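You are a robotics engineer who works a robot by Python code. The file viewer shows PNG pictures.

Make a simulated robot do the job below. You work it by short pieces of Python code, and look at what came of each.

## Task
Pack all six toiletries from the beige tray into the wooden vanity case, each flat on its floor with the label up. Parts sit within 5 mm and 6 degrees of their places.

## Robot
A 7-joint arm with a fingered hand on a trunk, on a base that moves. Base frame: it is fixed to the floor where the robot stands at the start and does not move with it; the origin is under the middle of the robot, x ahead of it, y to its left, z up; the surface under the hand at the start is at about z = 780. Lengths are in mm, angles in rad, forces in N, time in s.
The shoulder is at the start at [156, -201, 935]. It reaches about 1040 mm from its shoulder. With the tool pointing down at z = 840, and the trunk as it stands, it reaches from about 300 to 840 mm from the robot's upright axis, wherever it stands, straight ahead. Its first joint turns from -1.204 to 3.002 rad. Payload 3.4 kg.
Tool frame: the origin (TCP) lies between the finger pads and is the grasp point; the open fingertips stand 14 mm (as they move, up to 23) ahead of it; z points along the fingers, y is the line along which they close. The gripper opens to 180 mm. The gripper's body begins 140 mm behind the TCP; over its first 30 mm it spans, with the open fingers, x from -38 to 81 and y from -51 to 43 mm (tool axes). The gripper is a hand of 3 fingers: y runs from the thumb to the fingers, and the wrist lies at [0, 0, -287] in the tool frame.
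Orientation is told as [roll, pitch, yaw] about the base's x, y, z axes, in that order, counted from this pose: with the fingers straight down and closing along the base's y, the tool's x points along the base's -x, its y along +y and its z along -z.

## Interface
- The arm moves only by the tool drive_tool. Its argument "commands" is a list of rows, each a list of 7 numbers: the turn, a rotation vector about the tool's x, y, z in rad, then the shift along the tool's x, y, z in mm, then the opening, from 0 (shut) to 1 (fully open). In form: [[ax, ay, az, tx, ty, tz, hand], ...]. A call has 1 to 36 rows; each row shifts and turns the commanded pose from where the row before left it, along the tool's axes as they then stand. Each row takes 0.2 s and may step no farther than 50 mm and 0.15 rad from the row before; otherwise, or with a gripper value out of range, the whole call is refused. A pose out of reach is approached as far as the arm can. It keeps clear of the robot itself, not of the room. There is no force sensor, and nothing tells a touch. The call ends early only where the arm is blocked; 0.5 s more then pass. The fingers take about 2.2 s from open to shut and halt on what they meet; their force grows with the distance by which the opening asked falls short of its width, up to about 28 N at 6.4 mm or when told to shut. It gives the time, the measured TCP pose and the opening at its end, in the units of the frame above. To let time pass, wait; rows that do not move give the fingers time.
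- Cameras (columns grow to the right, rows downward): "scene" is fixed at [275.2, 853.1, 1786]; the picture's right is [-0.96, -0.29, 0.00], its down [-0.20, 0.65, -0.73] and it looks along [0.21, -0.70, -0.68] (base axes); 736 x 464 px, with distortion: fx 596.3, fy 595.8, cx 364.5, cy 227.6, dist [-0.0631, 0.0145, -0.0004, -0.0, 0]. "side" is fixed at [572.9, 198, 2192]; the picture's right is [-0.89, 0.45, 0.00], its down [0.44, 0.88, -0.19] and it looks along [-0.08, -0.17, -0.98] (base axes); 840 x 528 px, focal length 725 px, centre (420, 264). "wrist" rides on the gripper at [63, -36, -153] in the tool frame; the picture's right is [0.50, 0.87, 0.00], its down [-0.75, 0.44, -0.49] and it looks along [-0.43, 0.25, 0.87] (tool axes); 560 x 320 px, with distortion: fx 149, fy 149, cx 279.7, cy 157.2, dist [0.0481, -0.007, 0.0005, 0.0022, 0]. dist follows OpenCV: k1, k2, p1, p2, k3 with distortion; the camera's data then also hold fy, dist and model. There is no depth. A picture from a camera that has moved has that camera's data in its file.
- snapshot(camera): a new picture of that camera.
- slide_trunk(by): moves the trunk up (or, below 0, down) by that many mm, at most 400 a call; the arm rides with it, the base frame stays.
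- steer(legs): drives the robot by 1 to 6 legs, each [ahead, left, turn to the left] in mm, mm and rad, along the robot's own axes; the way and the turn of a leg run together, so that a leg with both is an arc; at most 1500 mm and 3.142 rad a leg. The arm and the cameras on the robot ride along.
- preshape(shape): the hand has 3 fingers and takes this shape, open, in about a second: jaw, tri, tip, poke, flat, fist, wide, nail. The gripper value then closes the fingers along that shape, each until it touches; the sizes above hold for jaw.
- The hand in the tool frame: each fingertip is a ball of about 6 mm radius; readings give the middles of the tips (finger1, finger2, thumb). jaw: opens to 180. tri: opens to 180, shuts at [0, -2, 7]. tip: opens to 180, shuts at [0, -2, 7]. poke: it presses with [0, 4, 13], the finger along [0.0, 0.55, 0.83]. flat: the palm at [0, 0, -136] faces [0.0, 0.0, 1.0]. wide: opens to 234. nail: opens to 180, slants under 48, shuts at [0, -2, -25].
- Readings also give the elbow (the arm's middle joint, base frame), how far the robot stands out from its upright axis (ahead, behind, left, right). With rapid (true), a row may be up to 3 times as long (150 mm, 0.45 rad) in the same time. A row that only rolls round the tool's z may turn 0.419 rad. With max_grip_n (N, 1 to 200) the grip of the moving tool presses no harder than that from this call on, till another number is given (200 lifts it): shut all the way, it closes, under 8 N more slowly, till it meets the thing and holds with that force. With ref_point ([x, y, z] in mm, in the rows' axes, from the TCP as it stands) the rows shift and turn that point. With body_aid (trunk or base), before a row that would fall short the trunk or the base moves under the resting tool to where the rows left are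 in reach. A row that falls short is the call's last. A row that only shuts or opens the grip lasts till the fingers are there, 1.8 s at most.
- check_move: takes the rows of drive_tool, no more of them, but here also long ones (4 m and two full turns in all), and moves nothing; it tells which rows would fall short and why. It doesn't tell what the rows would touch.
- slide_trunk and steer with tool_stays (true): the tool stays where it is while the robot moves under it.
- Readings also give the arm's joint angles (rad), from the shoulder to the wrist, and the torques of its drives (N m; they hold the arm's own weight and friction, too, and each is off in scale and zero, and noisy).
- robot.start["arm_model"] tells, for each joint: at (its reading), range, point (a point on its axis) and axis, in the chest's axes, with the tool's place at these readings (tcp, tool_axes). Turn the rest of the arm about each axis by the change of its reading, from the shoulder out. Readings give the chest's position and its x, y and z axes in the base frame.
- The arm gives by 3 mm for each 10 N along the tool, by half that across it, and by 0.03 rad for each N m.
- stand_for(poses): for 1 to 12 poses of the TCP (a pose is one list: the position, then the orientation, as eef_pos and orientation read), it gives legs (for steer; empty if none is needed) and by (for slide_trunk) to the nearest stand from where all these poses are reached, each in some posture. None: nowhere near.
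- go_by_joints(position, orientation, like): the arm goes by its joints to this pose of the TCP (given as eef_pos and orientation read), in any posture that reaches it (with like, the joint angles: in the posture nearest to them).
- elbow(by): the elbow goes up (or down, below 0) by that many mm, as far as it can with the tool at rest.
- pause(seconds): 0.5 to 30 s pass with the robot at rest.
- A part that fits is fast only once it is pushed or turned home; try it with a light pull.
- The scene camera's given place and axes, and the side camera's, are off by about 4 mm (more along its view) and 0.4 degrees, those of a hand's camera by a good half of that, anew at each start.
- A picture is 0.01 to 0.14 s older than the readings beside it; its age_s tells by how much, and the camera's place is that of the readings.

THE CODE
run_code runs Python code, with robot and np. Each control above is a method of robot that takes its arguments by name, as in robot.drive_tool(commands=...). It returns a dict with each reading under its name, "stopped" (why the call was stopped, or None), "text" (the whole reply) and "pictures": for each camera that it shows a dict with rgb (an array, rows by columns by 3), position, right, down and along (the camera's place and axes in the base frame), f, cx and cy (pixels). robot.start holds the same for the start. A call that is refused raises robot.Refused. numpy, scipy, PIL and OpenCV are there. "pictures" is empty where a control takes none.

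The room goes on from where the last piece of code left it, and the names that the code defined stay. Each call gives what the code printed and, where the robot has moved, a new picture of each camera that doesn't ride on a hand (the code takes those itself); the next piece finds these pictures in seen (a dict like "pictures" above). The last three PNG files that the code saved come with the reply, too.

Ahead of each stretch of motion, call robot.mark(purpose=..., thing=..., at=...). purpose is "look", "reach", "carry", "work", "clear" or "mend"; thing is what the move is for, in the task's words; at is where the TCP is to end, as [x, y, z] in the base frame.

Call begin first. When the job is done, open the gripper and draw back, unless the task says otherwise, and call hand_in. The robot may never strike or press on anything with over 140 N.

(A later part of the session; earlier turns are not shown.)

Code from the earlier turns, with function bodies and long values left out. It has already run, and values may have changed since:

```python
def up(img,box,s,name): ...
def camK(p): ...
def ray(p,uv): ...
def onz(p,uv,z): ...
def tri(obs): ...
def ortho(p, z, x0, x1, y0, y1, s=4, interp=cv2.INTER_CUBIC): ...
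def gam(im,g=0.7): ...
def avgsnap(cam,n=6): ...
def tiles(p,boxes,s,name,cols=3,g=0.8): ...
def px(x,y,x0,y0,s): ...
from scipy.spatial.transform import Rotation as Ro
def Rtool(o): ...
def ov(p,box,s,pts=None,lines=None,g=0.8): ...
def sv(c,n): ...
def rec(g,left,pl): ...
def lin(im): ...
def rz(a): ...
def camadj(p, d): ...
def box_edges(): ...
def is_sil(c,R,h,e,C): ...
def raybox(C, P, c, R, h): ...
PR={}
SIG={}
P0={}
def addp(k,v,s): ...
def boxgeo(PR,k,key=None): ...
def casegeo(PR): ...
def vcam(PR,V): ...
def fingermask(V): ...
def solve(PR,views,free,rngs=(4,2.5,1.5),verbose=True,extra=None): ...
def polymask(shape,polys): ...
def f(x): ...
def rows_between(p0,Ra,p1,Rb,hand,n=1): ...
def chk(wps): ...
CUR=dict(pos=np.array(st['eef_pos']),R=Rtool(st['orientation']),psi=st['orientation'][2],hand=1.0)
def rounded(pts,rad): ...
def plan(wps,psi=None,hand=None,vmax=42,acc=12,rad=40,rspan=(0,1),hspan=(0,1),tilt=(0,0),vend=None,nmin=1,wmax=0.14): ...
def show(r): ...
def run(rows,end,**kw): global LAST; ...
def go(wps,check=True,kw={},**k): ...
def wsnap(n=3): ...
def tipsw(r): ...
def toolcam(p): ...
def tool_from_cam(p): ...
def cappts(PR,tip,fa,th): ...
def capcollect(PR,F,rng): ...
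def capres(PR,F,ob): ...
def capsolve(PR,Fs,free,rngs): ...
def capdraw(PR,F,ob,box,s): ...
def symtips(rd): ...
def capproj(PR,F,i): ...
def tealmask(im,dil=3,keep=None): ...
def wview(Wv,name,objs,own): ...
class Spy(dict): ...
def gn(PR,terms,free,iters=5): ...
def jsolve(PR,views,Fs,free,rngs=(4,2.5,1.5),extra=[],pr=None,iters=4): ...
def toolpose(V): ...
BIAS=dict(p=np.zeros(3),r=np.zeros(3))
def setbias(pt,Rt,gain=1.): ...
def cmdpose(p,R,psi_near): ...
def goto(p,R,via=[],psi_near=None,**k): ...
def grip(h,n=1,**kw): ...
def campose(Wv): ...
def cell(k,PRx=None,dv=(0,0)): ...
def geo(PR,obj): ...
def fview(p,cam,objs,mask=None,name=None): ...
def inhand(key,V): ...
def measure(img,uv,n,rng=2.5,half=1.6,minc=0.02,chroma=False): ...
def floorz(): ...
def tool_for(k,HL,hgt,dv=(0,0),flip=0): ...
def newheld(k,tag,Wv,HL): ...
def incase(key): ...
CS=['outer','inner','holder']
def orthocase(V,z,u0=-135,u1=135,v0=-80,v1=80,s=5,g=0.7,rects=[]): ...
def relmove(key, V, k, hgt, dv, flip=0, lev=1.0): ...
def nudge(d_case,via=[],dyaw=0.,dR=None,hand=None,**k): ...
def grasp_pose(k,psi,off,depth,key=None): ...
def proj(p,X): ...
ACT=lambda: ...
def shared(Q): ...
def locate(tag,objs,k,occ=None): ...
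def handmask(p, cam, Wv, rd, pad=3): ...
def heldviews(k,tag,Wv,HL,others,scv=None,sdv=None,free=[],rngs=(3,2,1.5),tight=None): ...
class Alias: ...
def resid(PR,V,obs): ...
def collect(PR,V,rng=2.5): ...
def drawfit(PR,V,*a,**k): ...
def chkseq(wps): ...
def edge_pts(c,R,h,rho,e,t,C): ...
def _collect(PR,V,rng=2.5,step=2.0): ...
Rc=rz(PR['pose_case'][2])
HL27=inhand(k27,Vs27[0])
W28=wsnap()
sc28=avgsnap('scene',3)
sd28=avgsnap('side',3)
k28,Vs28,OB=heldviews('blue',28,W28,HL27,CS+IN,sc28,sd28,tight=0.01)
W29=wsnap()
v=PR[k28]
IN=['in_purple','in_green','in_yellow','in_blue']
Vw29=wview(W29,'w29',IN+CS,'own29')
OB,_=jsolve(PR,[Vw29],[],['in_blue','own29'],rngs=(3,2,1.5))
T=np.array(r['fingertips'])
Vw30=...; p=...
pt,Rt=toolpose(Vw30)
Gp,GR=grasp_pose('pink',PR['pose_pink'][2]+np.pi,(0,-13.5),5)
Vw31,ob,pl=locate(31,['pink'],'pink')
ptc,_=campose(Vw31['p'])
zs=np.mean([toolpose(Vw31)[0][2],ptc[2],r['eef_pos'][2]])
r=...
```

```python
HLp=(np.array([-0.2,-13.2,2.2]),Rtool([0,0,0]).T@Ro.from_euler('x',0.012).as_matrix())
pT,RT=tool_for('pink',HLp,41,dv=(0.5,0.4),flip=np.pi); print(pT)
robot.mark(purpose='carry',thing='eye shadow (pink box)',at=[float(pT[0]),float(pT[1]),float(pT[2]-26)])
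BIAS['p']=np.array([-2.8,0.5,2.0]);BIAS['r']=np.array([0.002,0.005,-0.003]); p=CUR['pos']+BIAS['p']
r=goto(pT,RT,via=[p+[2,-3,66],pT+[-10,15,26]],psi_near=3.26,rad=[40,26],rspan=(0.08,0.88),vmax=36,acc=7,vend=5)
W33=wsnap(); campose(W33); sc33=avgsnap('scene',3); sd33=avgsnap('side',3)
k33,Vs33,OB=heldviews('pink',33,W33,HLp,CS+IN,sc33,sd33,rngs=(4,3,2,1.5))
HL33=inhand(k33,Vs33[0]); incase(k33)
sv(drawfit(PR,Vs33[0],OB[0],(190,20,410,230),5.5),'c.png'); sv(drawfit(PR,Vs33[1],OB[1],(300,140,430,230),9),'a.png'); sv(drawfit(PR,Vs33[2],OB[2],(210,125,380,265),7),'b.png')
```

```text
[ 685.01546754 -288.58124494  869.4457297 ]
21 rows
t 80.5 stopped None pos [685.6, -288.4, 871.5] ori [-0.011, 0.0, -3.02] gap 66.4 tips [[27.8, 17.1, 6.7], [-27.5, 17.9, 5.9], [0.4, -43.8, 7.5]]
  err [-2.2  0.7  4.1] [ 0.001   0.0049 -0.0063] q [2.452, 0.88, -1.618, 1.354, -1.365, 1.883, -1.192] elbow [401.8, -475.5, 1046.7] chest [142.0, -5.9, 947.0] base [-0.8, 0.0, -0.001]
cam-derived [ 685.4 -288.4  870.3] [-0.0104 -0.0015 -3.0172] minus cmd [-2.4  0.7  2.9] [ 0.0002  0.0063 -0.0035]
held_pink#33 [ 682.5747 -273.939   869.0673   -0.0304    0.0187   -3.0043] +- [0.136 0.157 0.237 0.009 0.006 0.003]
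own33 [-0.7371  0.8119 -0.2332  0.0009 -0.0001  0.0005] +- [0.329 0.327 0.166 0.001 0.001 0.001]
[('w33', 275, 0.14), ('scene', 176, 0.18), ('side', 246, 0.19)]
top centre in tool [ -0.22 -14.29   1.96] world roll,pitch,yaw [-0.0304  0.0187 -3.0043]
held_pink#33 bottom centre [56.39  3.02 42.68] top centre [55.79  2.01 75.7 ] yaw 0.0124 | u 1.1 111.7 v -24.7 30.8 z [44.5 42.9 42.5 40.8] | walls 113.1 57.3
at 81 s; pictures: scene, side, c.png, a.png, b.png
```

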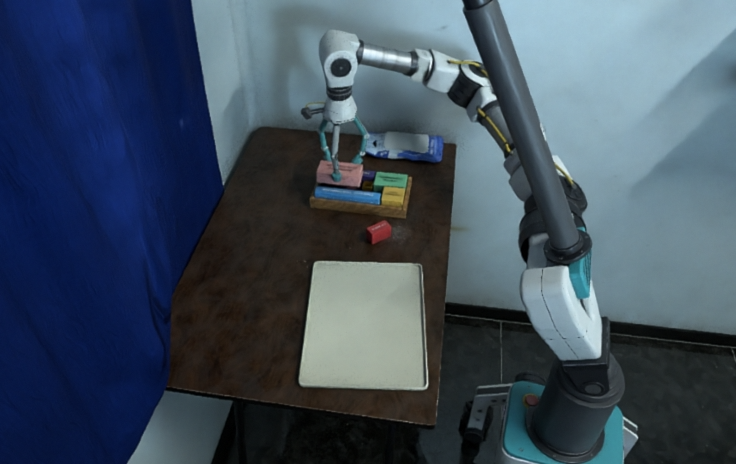

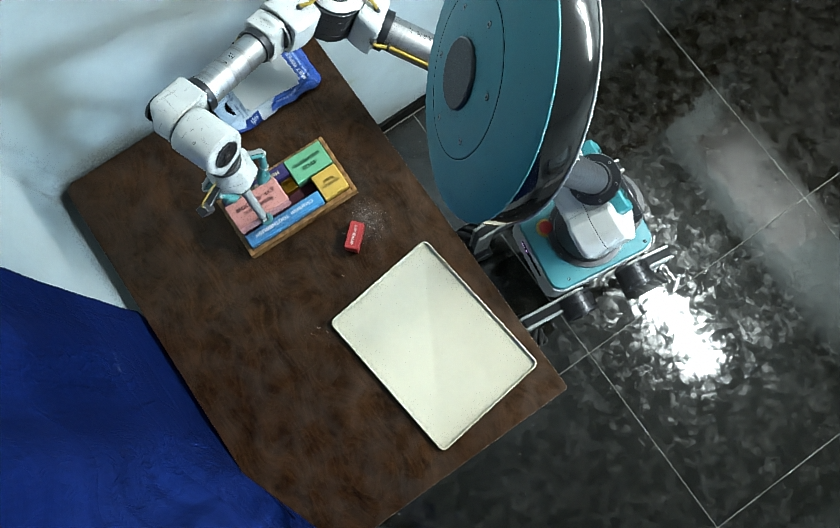

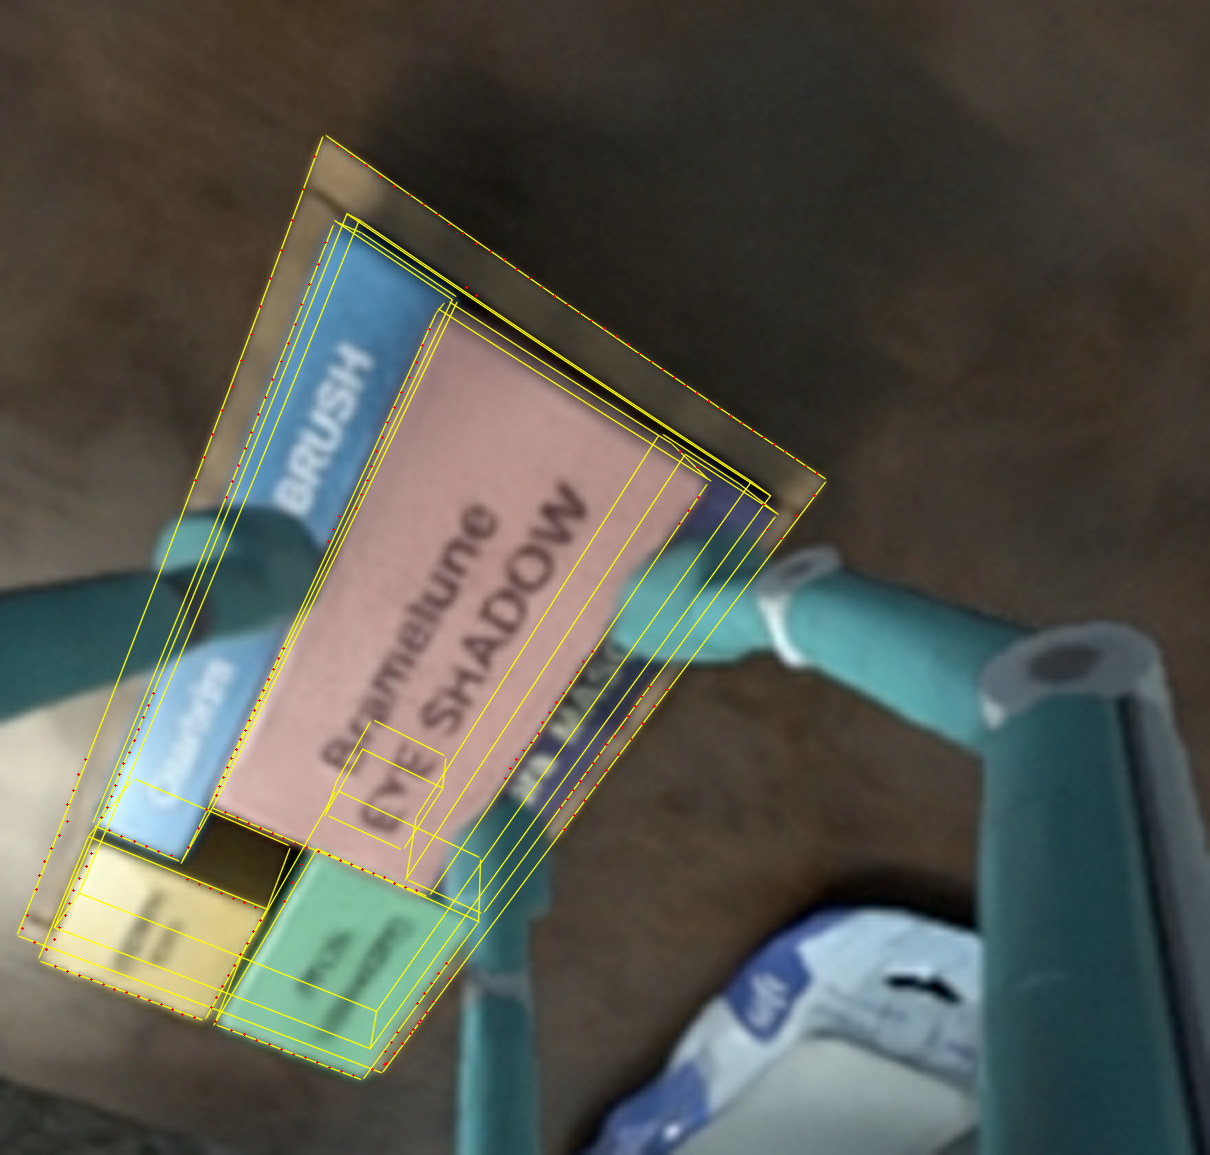

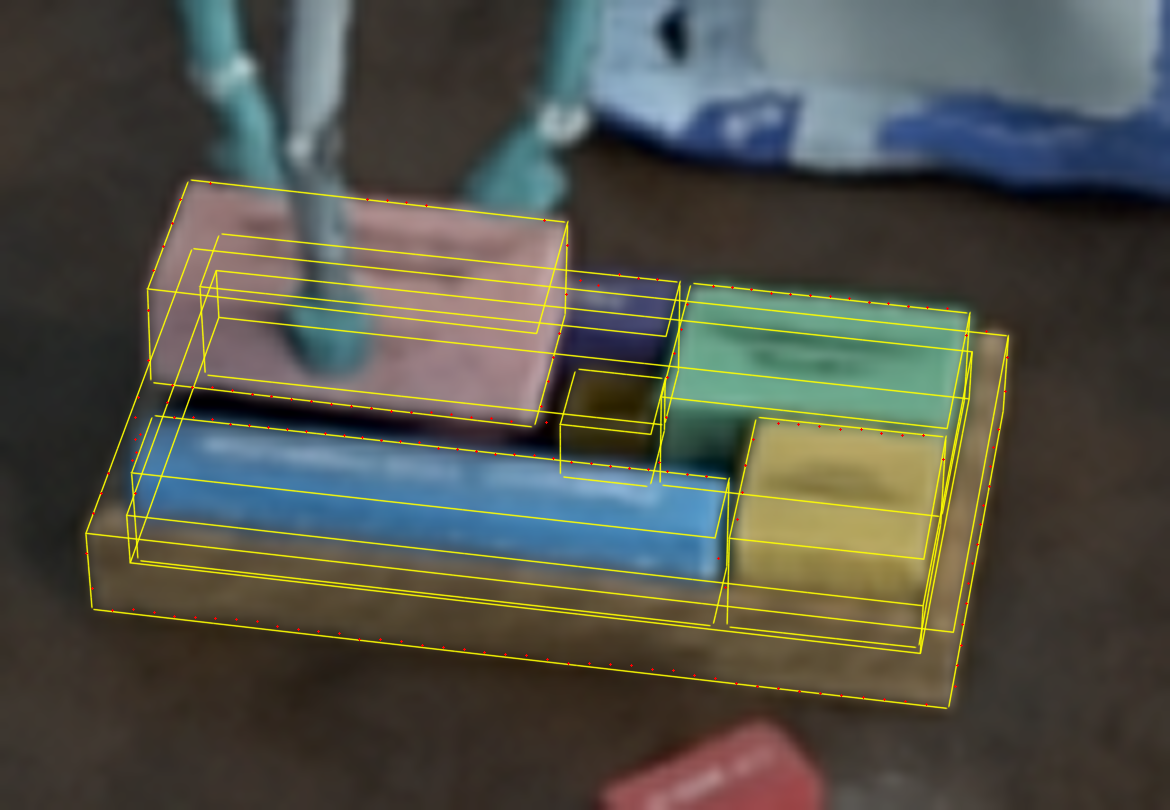

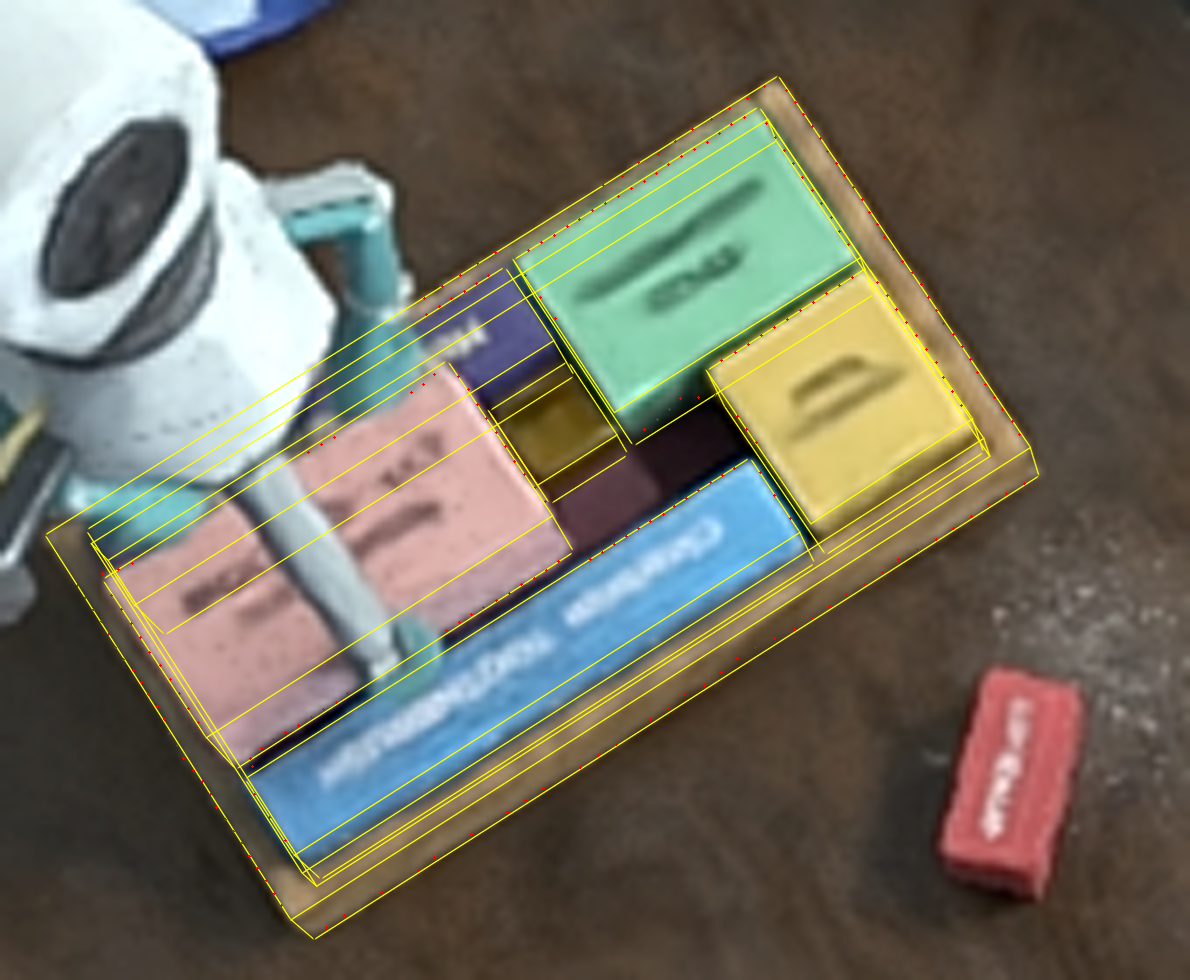

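```python
pT,RT=relmove(k33,Vs33[0],'pink',36,(0.5,0.4),flip=np.pi,lev=0.65)
r=goto(pT,RT,vmax=4,acc=3,nmin=2)
W34=wsnap(); campose(W34); sc34=avgsnap('scene',3); sd34=avgsnap('side',3)
k34,Vs34,OB=heldviews('pink',34,W34,HL33,CS+IN,sc34,sd34)
HL34=inhand(k34,Vs34[0]); incase(k34)
up(gam(W34['rgb'],.7),(190,20,410,230),5.5,'c.png'); up(gam(sd34['rgb'],.7),(210,150,340,265),9,'b.png')
```

```text
bias [-3.25  0.97  3.42] [ 0.0006  0.0055 -0.004 ]
3 rows
t 81.5 stopped None pos [686.8, -289.2, 863.8] ori [0.007, -0.009, -3.029] gap 66.4 tips [[27.8, 17.1, 6.7], [-27.5, 17.9, 5.9], [0.4, -43.8, 7.5]]
  err [-1.5  1.4  2.7] [ 0.0033  0.0022 -0.0026] q [2.447, 0.876, -1.625, 1.358, -1.377, 1.885, -1.178] elbow [402.0, -475.4, 1042.6] chest [142.0, -5.9, 947.0] base [-0.8, 0.0, -0.001]
cam-derived [ 684.  -290.3  863.6] [ 0.009  -0.01   -3.0301] minus cmd [-4.3  0.3  2.5] [ 0.0012  0.003  -0.0037]
held_pink#34 [ 682.5043 -275.3565  862.857    -0.0139    0.0149   -3.0163] +- [0.137 0.149 0.239 0.009 0.006 0.003]
own34 [-0.2611  0.1146 -0.9837  0.0019 -0.0005 -0.0002] +- [0.318 0.322 0.158 0.001 0.001 0.001]
[('w34', 302, 0.2), ('scene', 176, 0.21), ('side', 244, 0.19)]
top centre in tool [ -0.21 -14.42   1.37] world roll,pitch,yaw [-0.0139  0.0149 -3.0163]
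held_pink#34 bottom centre [56.03  1.07 36.46] top centre [55.54  0.61 69.49] yaw 0.0005 | u 1.1 111.0 v -26.0 28.2 z [37.7 36.9 36.  35.3] | walls 113.1 57.3
at 81 s; pictures: scene, side, c.png, b.png
```

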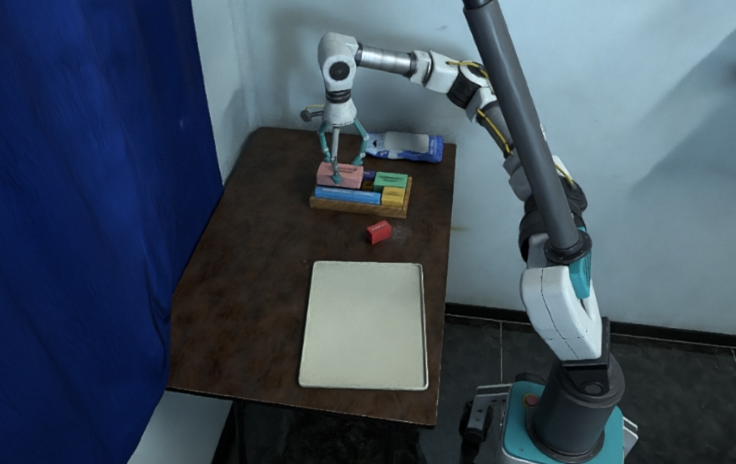

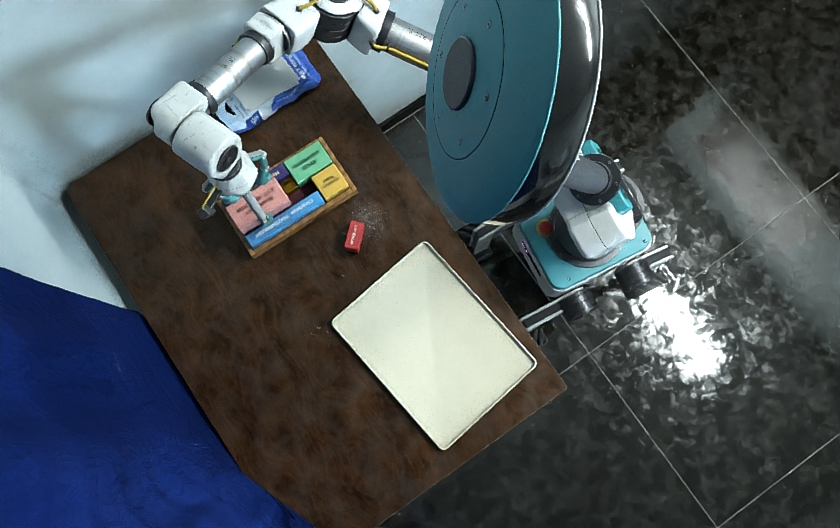

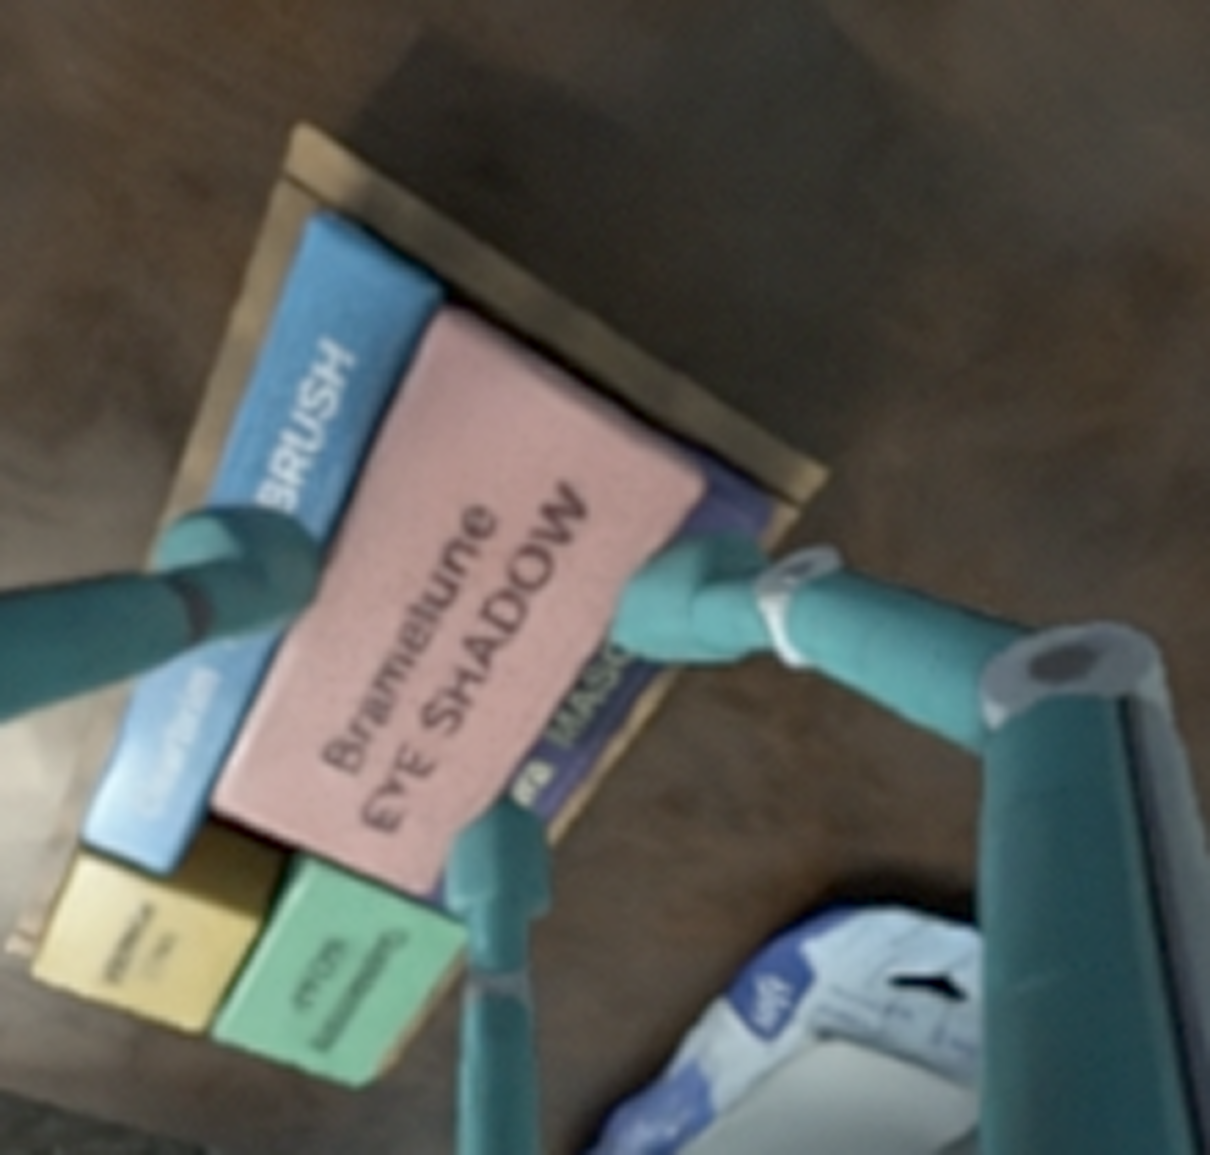

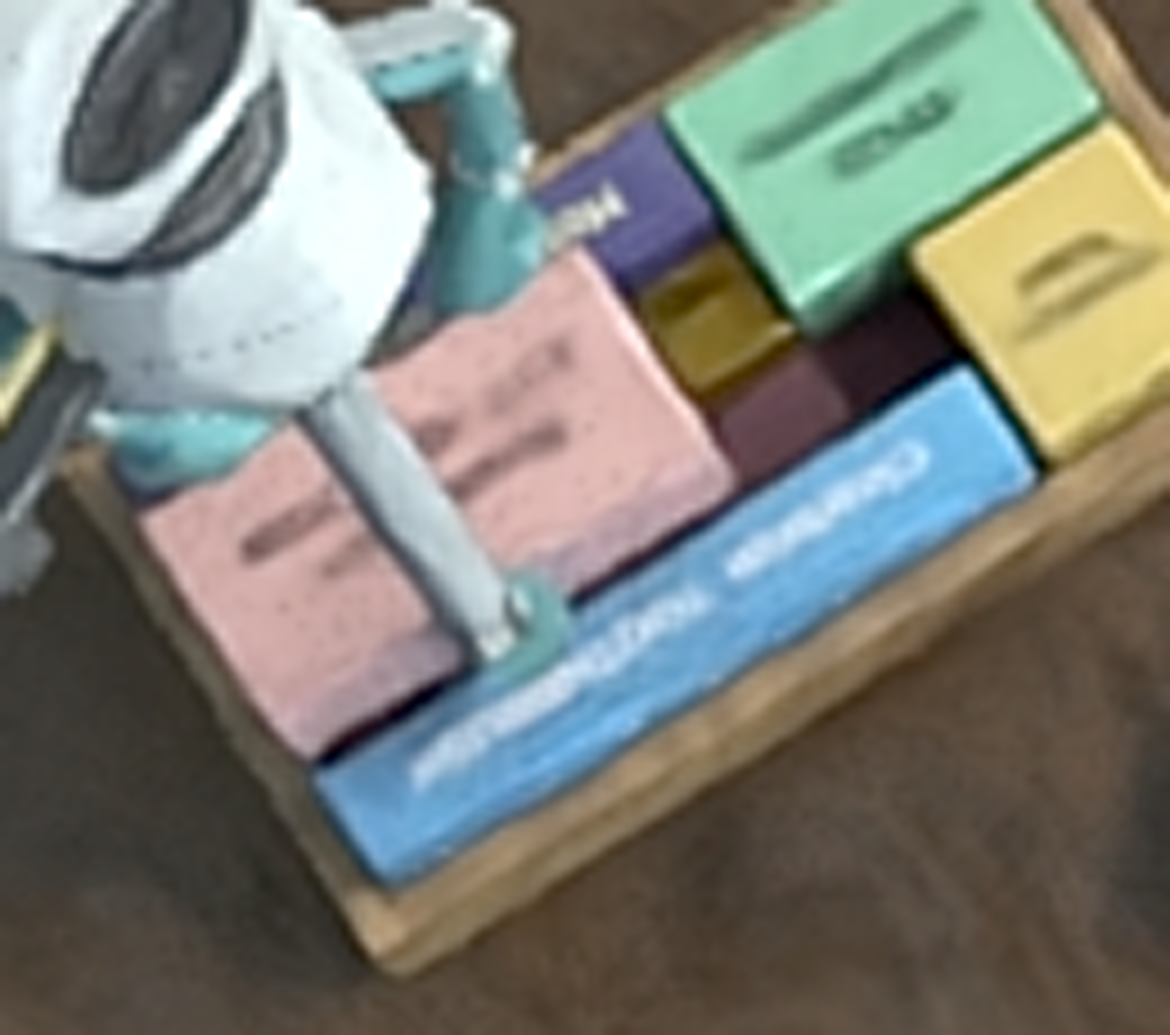

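```python
r=nudge([0.3,-0.7,-20.5],via=[[0.2,-0.7,-4]],dR=Rc@[-0.005,0.007,0],vmax=6,acc=2.5,vend=2.5,rad=2,rspan=(0,0.5))
W35=wsnap(); campose(W35); sc35=avgsnap('scene',3); sd35=avgsnap('side',3)
k35,Vs35,OB=heldviews('pink',35,W35,HL34,CS+IN,sc35,sd35)
HL35=inhand(k35,Vs35[0]); incase(k35)
up(gam(W35['rgb'],.7),(190,20,410,230),5.5,'c.png'); up(gam(sc35['rgb'],.7),(300,140,420,225),10,'a.png')
```

```text
6 rows
t 83.1 stopped None pos [685.7, -289.7, 842.8] ori [0.015, -0.017, -3.031] gap 66.4 tips [[27.8, 17.1, 6.7], [-27.5, 17.9, 5.9], [0.4, -43.8, 7.5]]
  err [-2.9  1.6  2.2] [ 0.0002  0.0029 -0.0045] q [2.417, 0.883, -1.632, 1.379, -1.393, 1.862, -1.173] elbow [400.8, -476.1, 1038.9] chest [142.1, -5.9, 947.0] base [-0.8, 0.0, -0.001]
cam-derived [ 685.1 -290.5  841.6] [ 0.0154 -0.0174 -3.0311] minus cmd [-3.5  0.8  1. ] [-0.0003  0.0032 -0.0046]
held_pink#35 [ 683.4223 -276.3471  842.3506    0.017     0.0077   -3.02  ] +- [0.147 0.136 0.322 0.012 0.007 0.003]
own35 [ 0.4107  1.2422 -1.4416  0.0008  0.0001  0.0006] +- [0.281 0.299 0.137 0.001 0.001 0.001]
[('w35', 311, 0.16), ('scene', 146, 0.23), ('side', 237, 0.19)]
top centre in tool [ -0.18 -14.74   0.84] world roll,pitch,yaw [ 0.017   0.0077 -3.02  ]
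held_pink#35 bottom centre [56.58 -1.05 15.95] top centre [56.33 -0.49 48.99] yaw -0.0033 | u 1.5 111.6 v -28.3 26.2 z [15.9 16.8 15.1 16. ] | walls 113.1 57.3
at 83 s; pictures: scene, side, c.png, a.png
```

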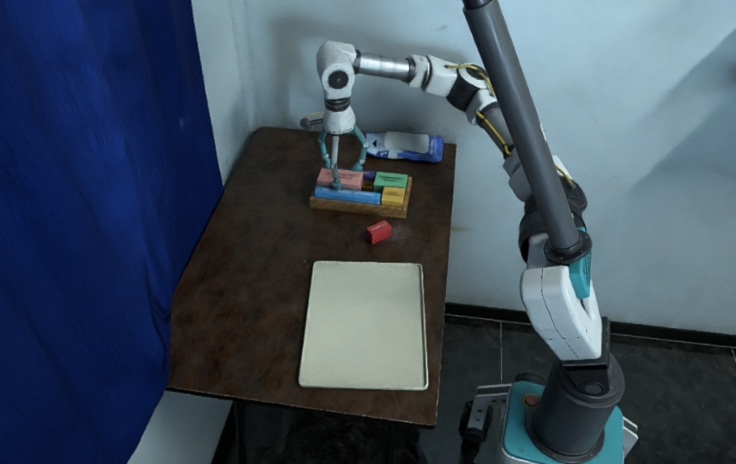

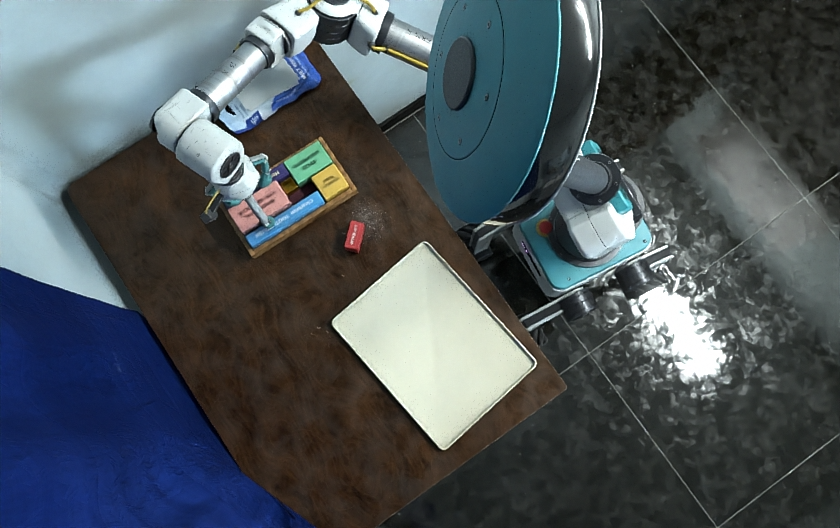

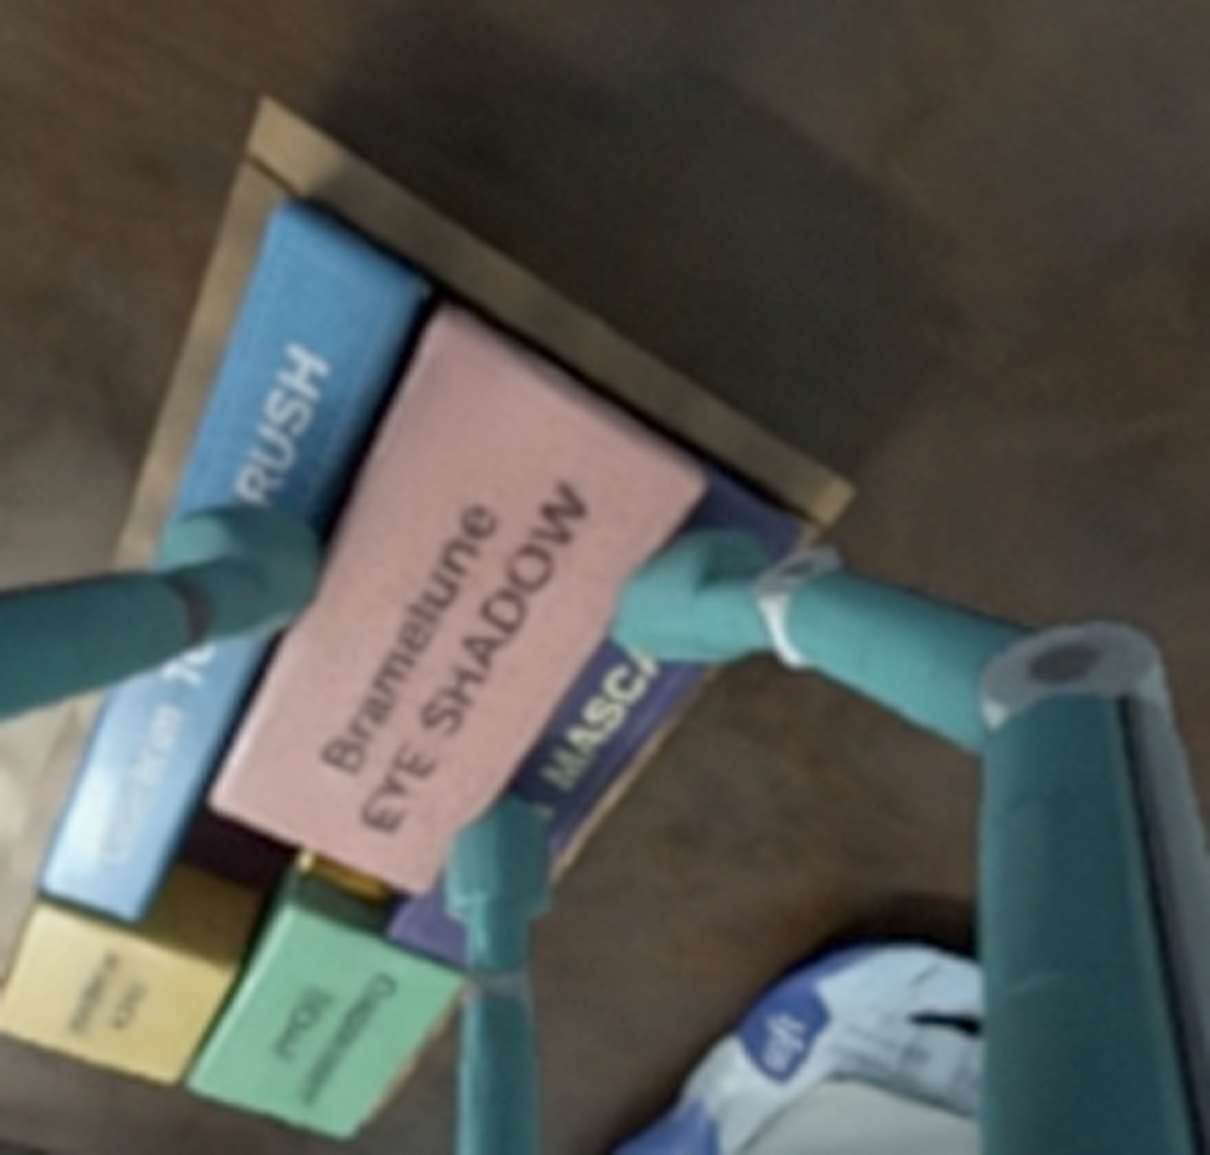

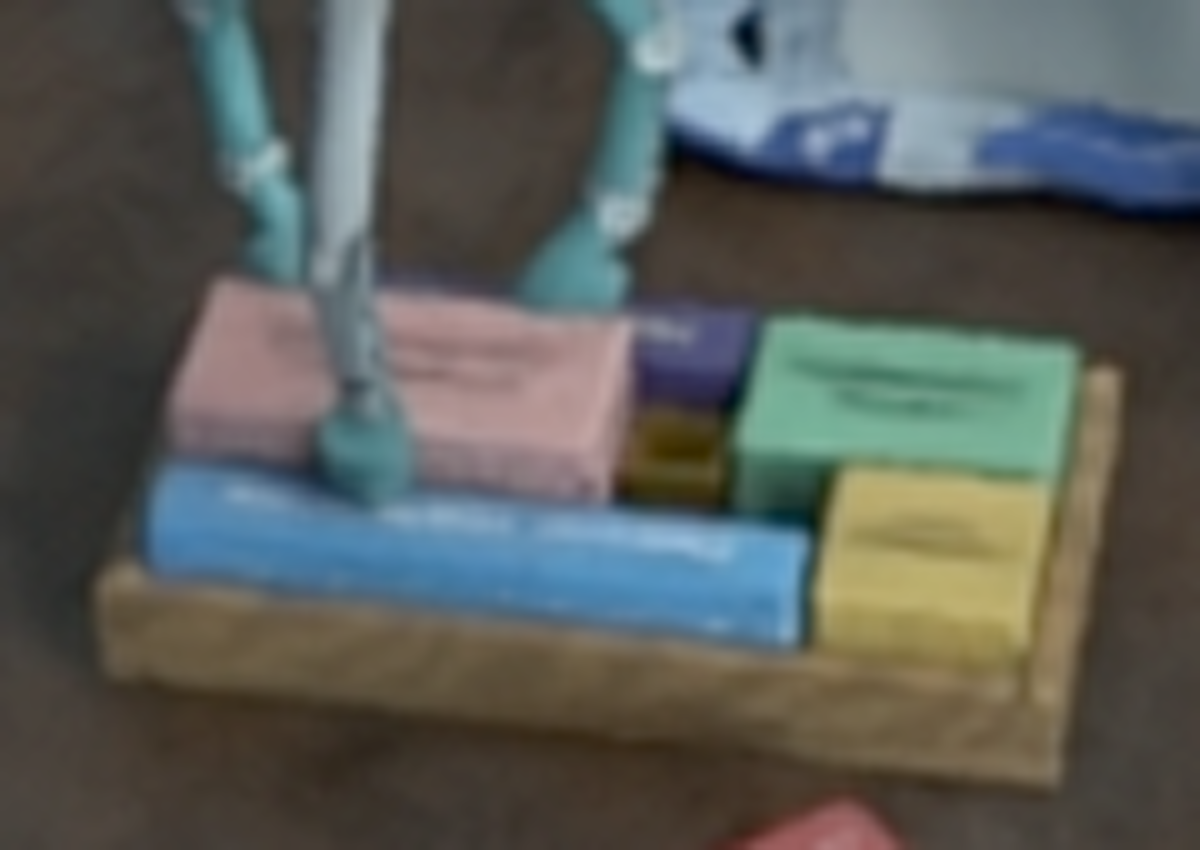

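```python
setbias(*toolpose(Vs35[0])); p=CUR['pos']+BIAS['p']
robot.mark(purpose='clear',thing='eye shadow (pink box)',at=[float(p[0]),float(p[1]),float(p[2]+30)])
r=grip(0.46)
W36=wsnap(); sc36=avgsnap('scene',3); sd36=avgsnap('side',3)
v=PR[k35]; addp('in_pink',[v[0],v[1],v[5]],[5,5,.1]); IN=['in_purple','in_green','in_yellow','in_blue','in_pink']
def stillviews(tag,Wv,scv,sdv,objs):
    Vs=[wview(Wv,f'w{tag}',objs,f'own{tag}')]+[dict(cam=cam,name=cam,p=v,img=v['rgb']/255.,objs=objs,mask=handmask(v,cam,Wv,Wv['rd'],1.5)) for v,cam in((scv,'scene'),(sdv,'side'))]
    for V in Vs: V['skip']=['holder']
    return Vs
Vs36=stillviews(36,W36,sc36,sd36,IN+CS)
OB,_=jsolve(PR,Vs36,[],IN+['own36','pose_case'],rngs=(3,2,1.5)); [incase(k) for k in IN]
sv(drawfit(PR,Vs36[0],OB[0],(190,20,410,240),5),'c.png'); up(gam(sc36['rgb'],.7),(300,140,420,225),10,'a.png')
```

```text
bias [-3.4   0.3   2.85] [-0.0001  0.0023 -0.0051]
t 84.5 stopped None pos [685.7, -289.6, 843.3] ori [0.015, -0.017, -3.031] gap 82.6 tips [[41.2, 23.4, 6.8], [-41.4, 24.0, 7.9], [0.7, -48.5, 7.0]]
  err [-2.9  1.7  2.7] [ 0.0002  0.0029 -0.0045] q [2.417, 0.883, -1.63, 1.379, -1.393, 1.862, -1.173] elbow [400.8, -476.1, 1038.9] chest [141.9, -5.9, 947.1] base [-0.8, 0.0, -0.001]
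in_purple [ 670.8669 -319.7153    0.137 ] +- [0.253 0.212 0.005]
in_green [ 561.3032 -321.8321    0.1277] +- [0.173 0.249 0.008]
in_yellow [ 539.2715 -265.1171    3.2619] +- [0.161 0.172 0.007]
in_blue [ 650.4615 -235.8939   -3.0223] +- [0.16  0.153 0.002]
in_pink [ 682.6449 -275.9037   -3.0144] +- [0.114 0.144 0.003]
own36 [ 0.534   0.7789 -1.4181  0.     -0.     -0.0003] +- [0.321 0.321 0.178 0.001 0.001 0.001]
pose_case [ 627.6036 -282.9102    0.1265] +- [0.114 0.146 0.002]
[('w36', 375, 0.19), ('scene', 167, 0.25), ('side', 240, 0.18)]
in_purple bottom centre [ 38.27 -41.97   0.  ] top centre [ 38.27 -41.97  33.36] yaw 0.0105 | u -30.8 107.3 v -55.9 -28.0 z [0. 0. 0. 0.] | walls 113.1 57.3
in_green bottom centre [-70.68 -30.25   0.  ] top centre [-70.68 -30.25  33.06] yaw 0.0012 | u -111.7 -29.6 v -57.4 -3.1 z [0. 0. 0. 0.] | walls 113.1 57.3
in_yellow bottom centre [-85.38  28.8    0.  ] top centre [-85.38  28.8   33.05] yaw -0.0062 | u -112.6 -58.1 v 1.5 56.1 z [0. 0. 0. 0.] | walls 113.1 57.3
in_blue bottom centre [28.61 43.76  0.  ] top centre [28.61 43.76 32.85] yaw -0.0072 | u -54.3 111.5 v 30.0 57.5 z [0. 0. 0. 0.] | walls 113.1 57.3
in_pink bottom centre [55.49  0.01  0.  ] top centre [55.49  0.01 33.04] yaw 0.0007 | u 0.5 110.5 v -27.1 27.1 z [0. 0. 0. 0.] | walls 113.1 57.3
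at 85 s; pictures: scene, side, c.png, a.png
```

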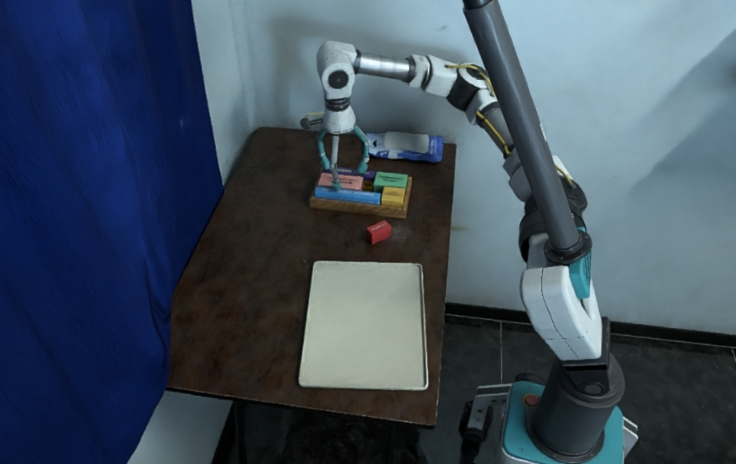

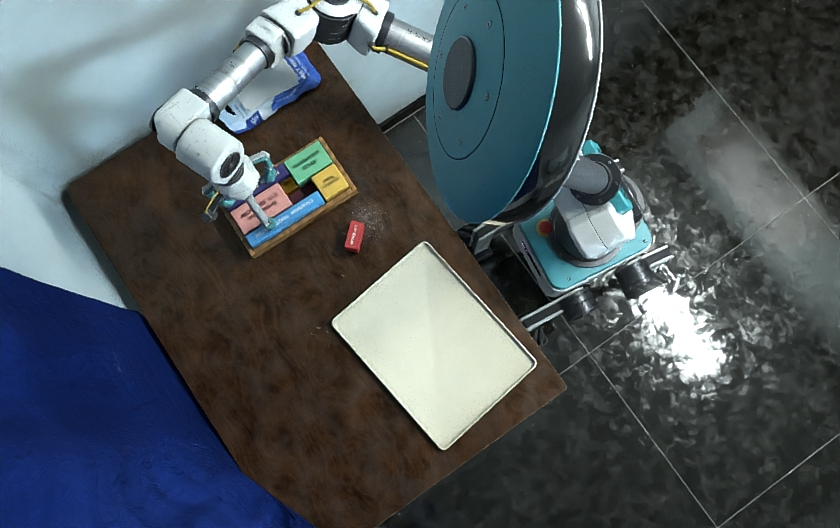

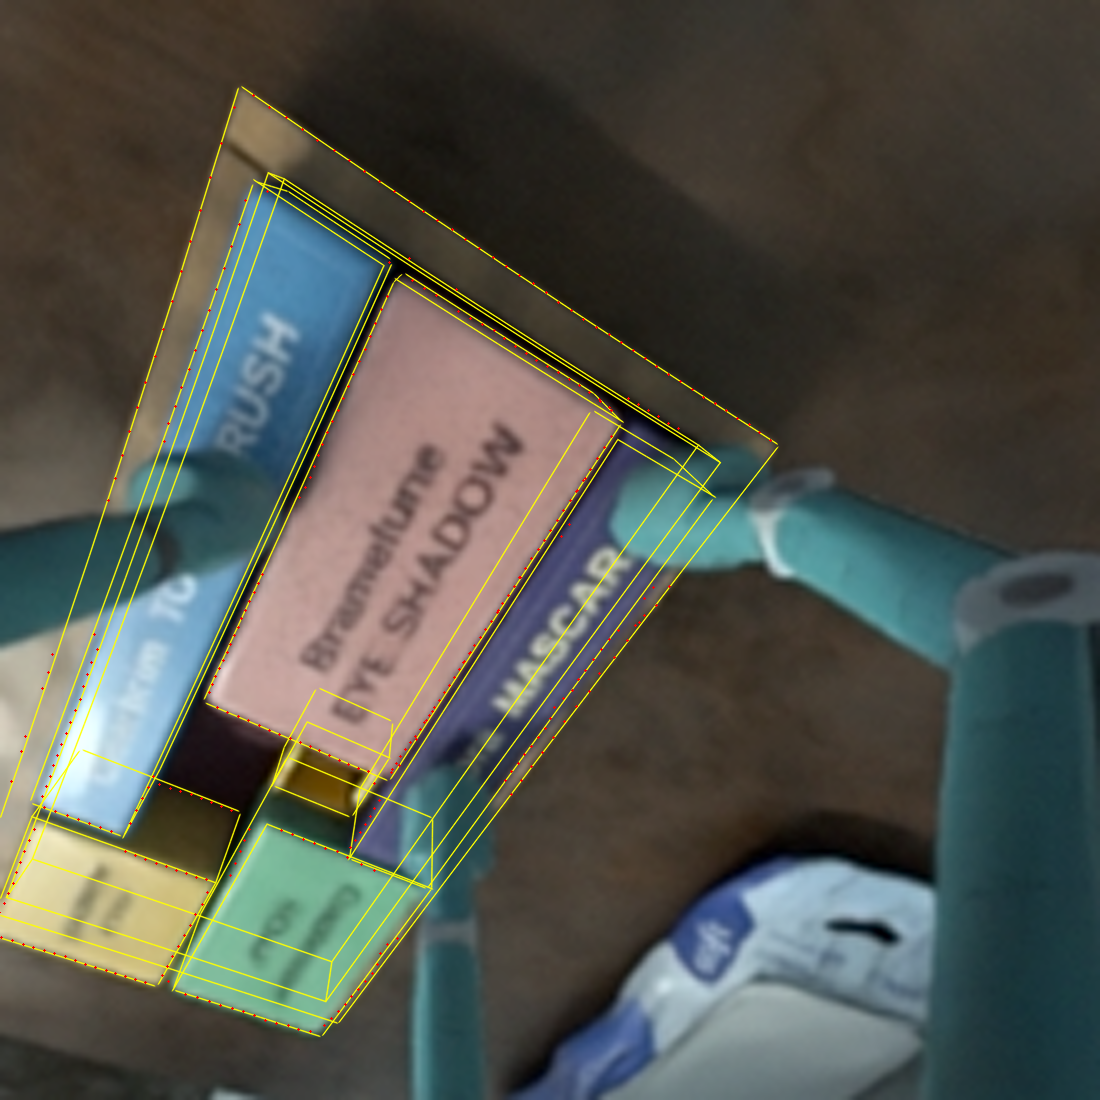

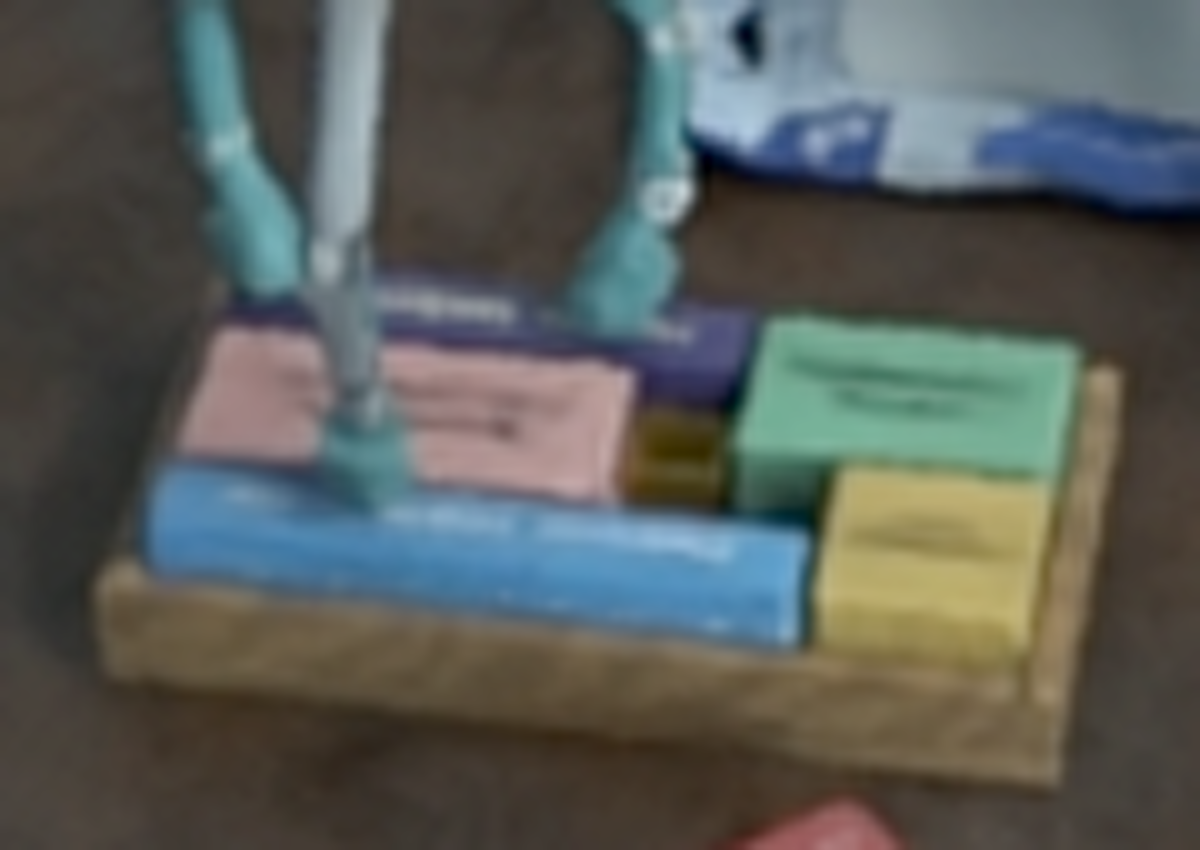

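```python
PR['pose_case']=np.array([627.5,-282.88,0.1252]); Rc=rz(PR['pose_case'][2])
for k,(u,v,a) in dict(in_purple=(42.2,-42.45,0.0015),in_green=(-70.7,-29.4,0.0),in_yellow=(-85.2,28.7,np.pi),in_blue=(28.5,43.4,-np.pi-0.002),in_pink=(55.6,0.05,-np.pi+0.001)).items():
    q=Rc@[u,v,0]; PR[k]=np.array([627.5+q[0],-282.88+q[1],0.1252+a]); P0[k]=PR[k].copy(); SIG[k]=np.array([.3,.3,.004])
psi=PR['pose_red'][2]+np.pi
Gp,GR=grasp_pose('red',psi,(0,-8),5.3); print(Gp)
robot.mark(purpose='reach',thing='lip balm',at=[float(a) for a in Gp])
BIAS['p']=np.array([-2.6,0.5,2.3]);BIAS['r']=np.array([0.001,0.003,-0.002]); p=CUR['pos']+BIAS['p']
r=goto(Gp+[0,0,28],GR,via=[p+[0,0,36],Gp+[16,-16,58]],psi_near=psi,rad=[24,30],rspan=(0.06,0.92),hand=0.36,hspan=(0.12,0.7),vmax=36,acc=8,vend=6)
Vw37,ob,pl=locate(37,['red']+IN+CS,'red'); campose(Vw37['p'])
sv(drawfit(PR,Vw37,ob,(140,0,560,240),3.2),'c.png')
```

```text
[ 549.63781126 -154.3885159   817.24722023]
12 rows
t 87.5 stopped None pos [550.7, -155.1, 847.0] ori [-0.002, 0.001, -2.258] gap 64.2 tips [[33.8, 18.5, 6.9], [-33.5, 18.8, 7.1], [0.3, -38.7, 7.8]]
  err [-1.5 -0.2  4.1] [0.003  0.0039 0.0034] q [2.426, 0.852, -1.569, 1.873, -1.23, 1.777, -1.398] elbow [405.3, -470.1, 1051.4] chest [137.0, -3.8, 953.9] base [-0.8, 0.0, -0.001]
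own37 [ 0.7144  0.5446 -0.7246 -0.0004  0.0007 -0.002 ] +- [0.32  0.319 0.292 0.001 0.001 0.001]
[('w37', 213, 0.22)]
hand [ 549.8 -155.1  845.9] [-0.0019  0.0026 -2.2566] red top centre in tool [ 0.41 -8.5  30.33]
cam-derived [ 549.  -154.8  844.9] [-0.0018  0.0032 -2.2587] minus cmd [-3.2  0.1  2. ] [0.0046 0.0024 0.0027]
at 88 s; pictures: scene, side, c.png
```

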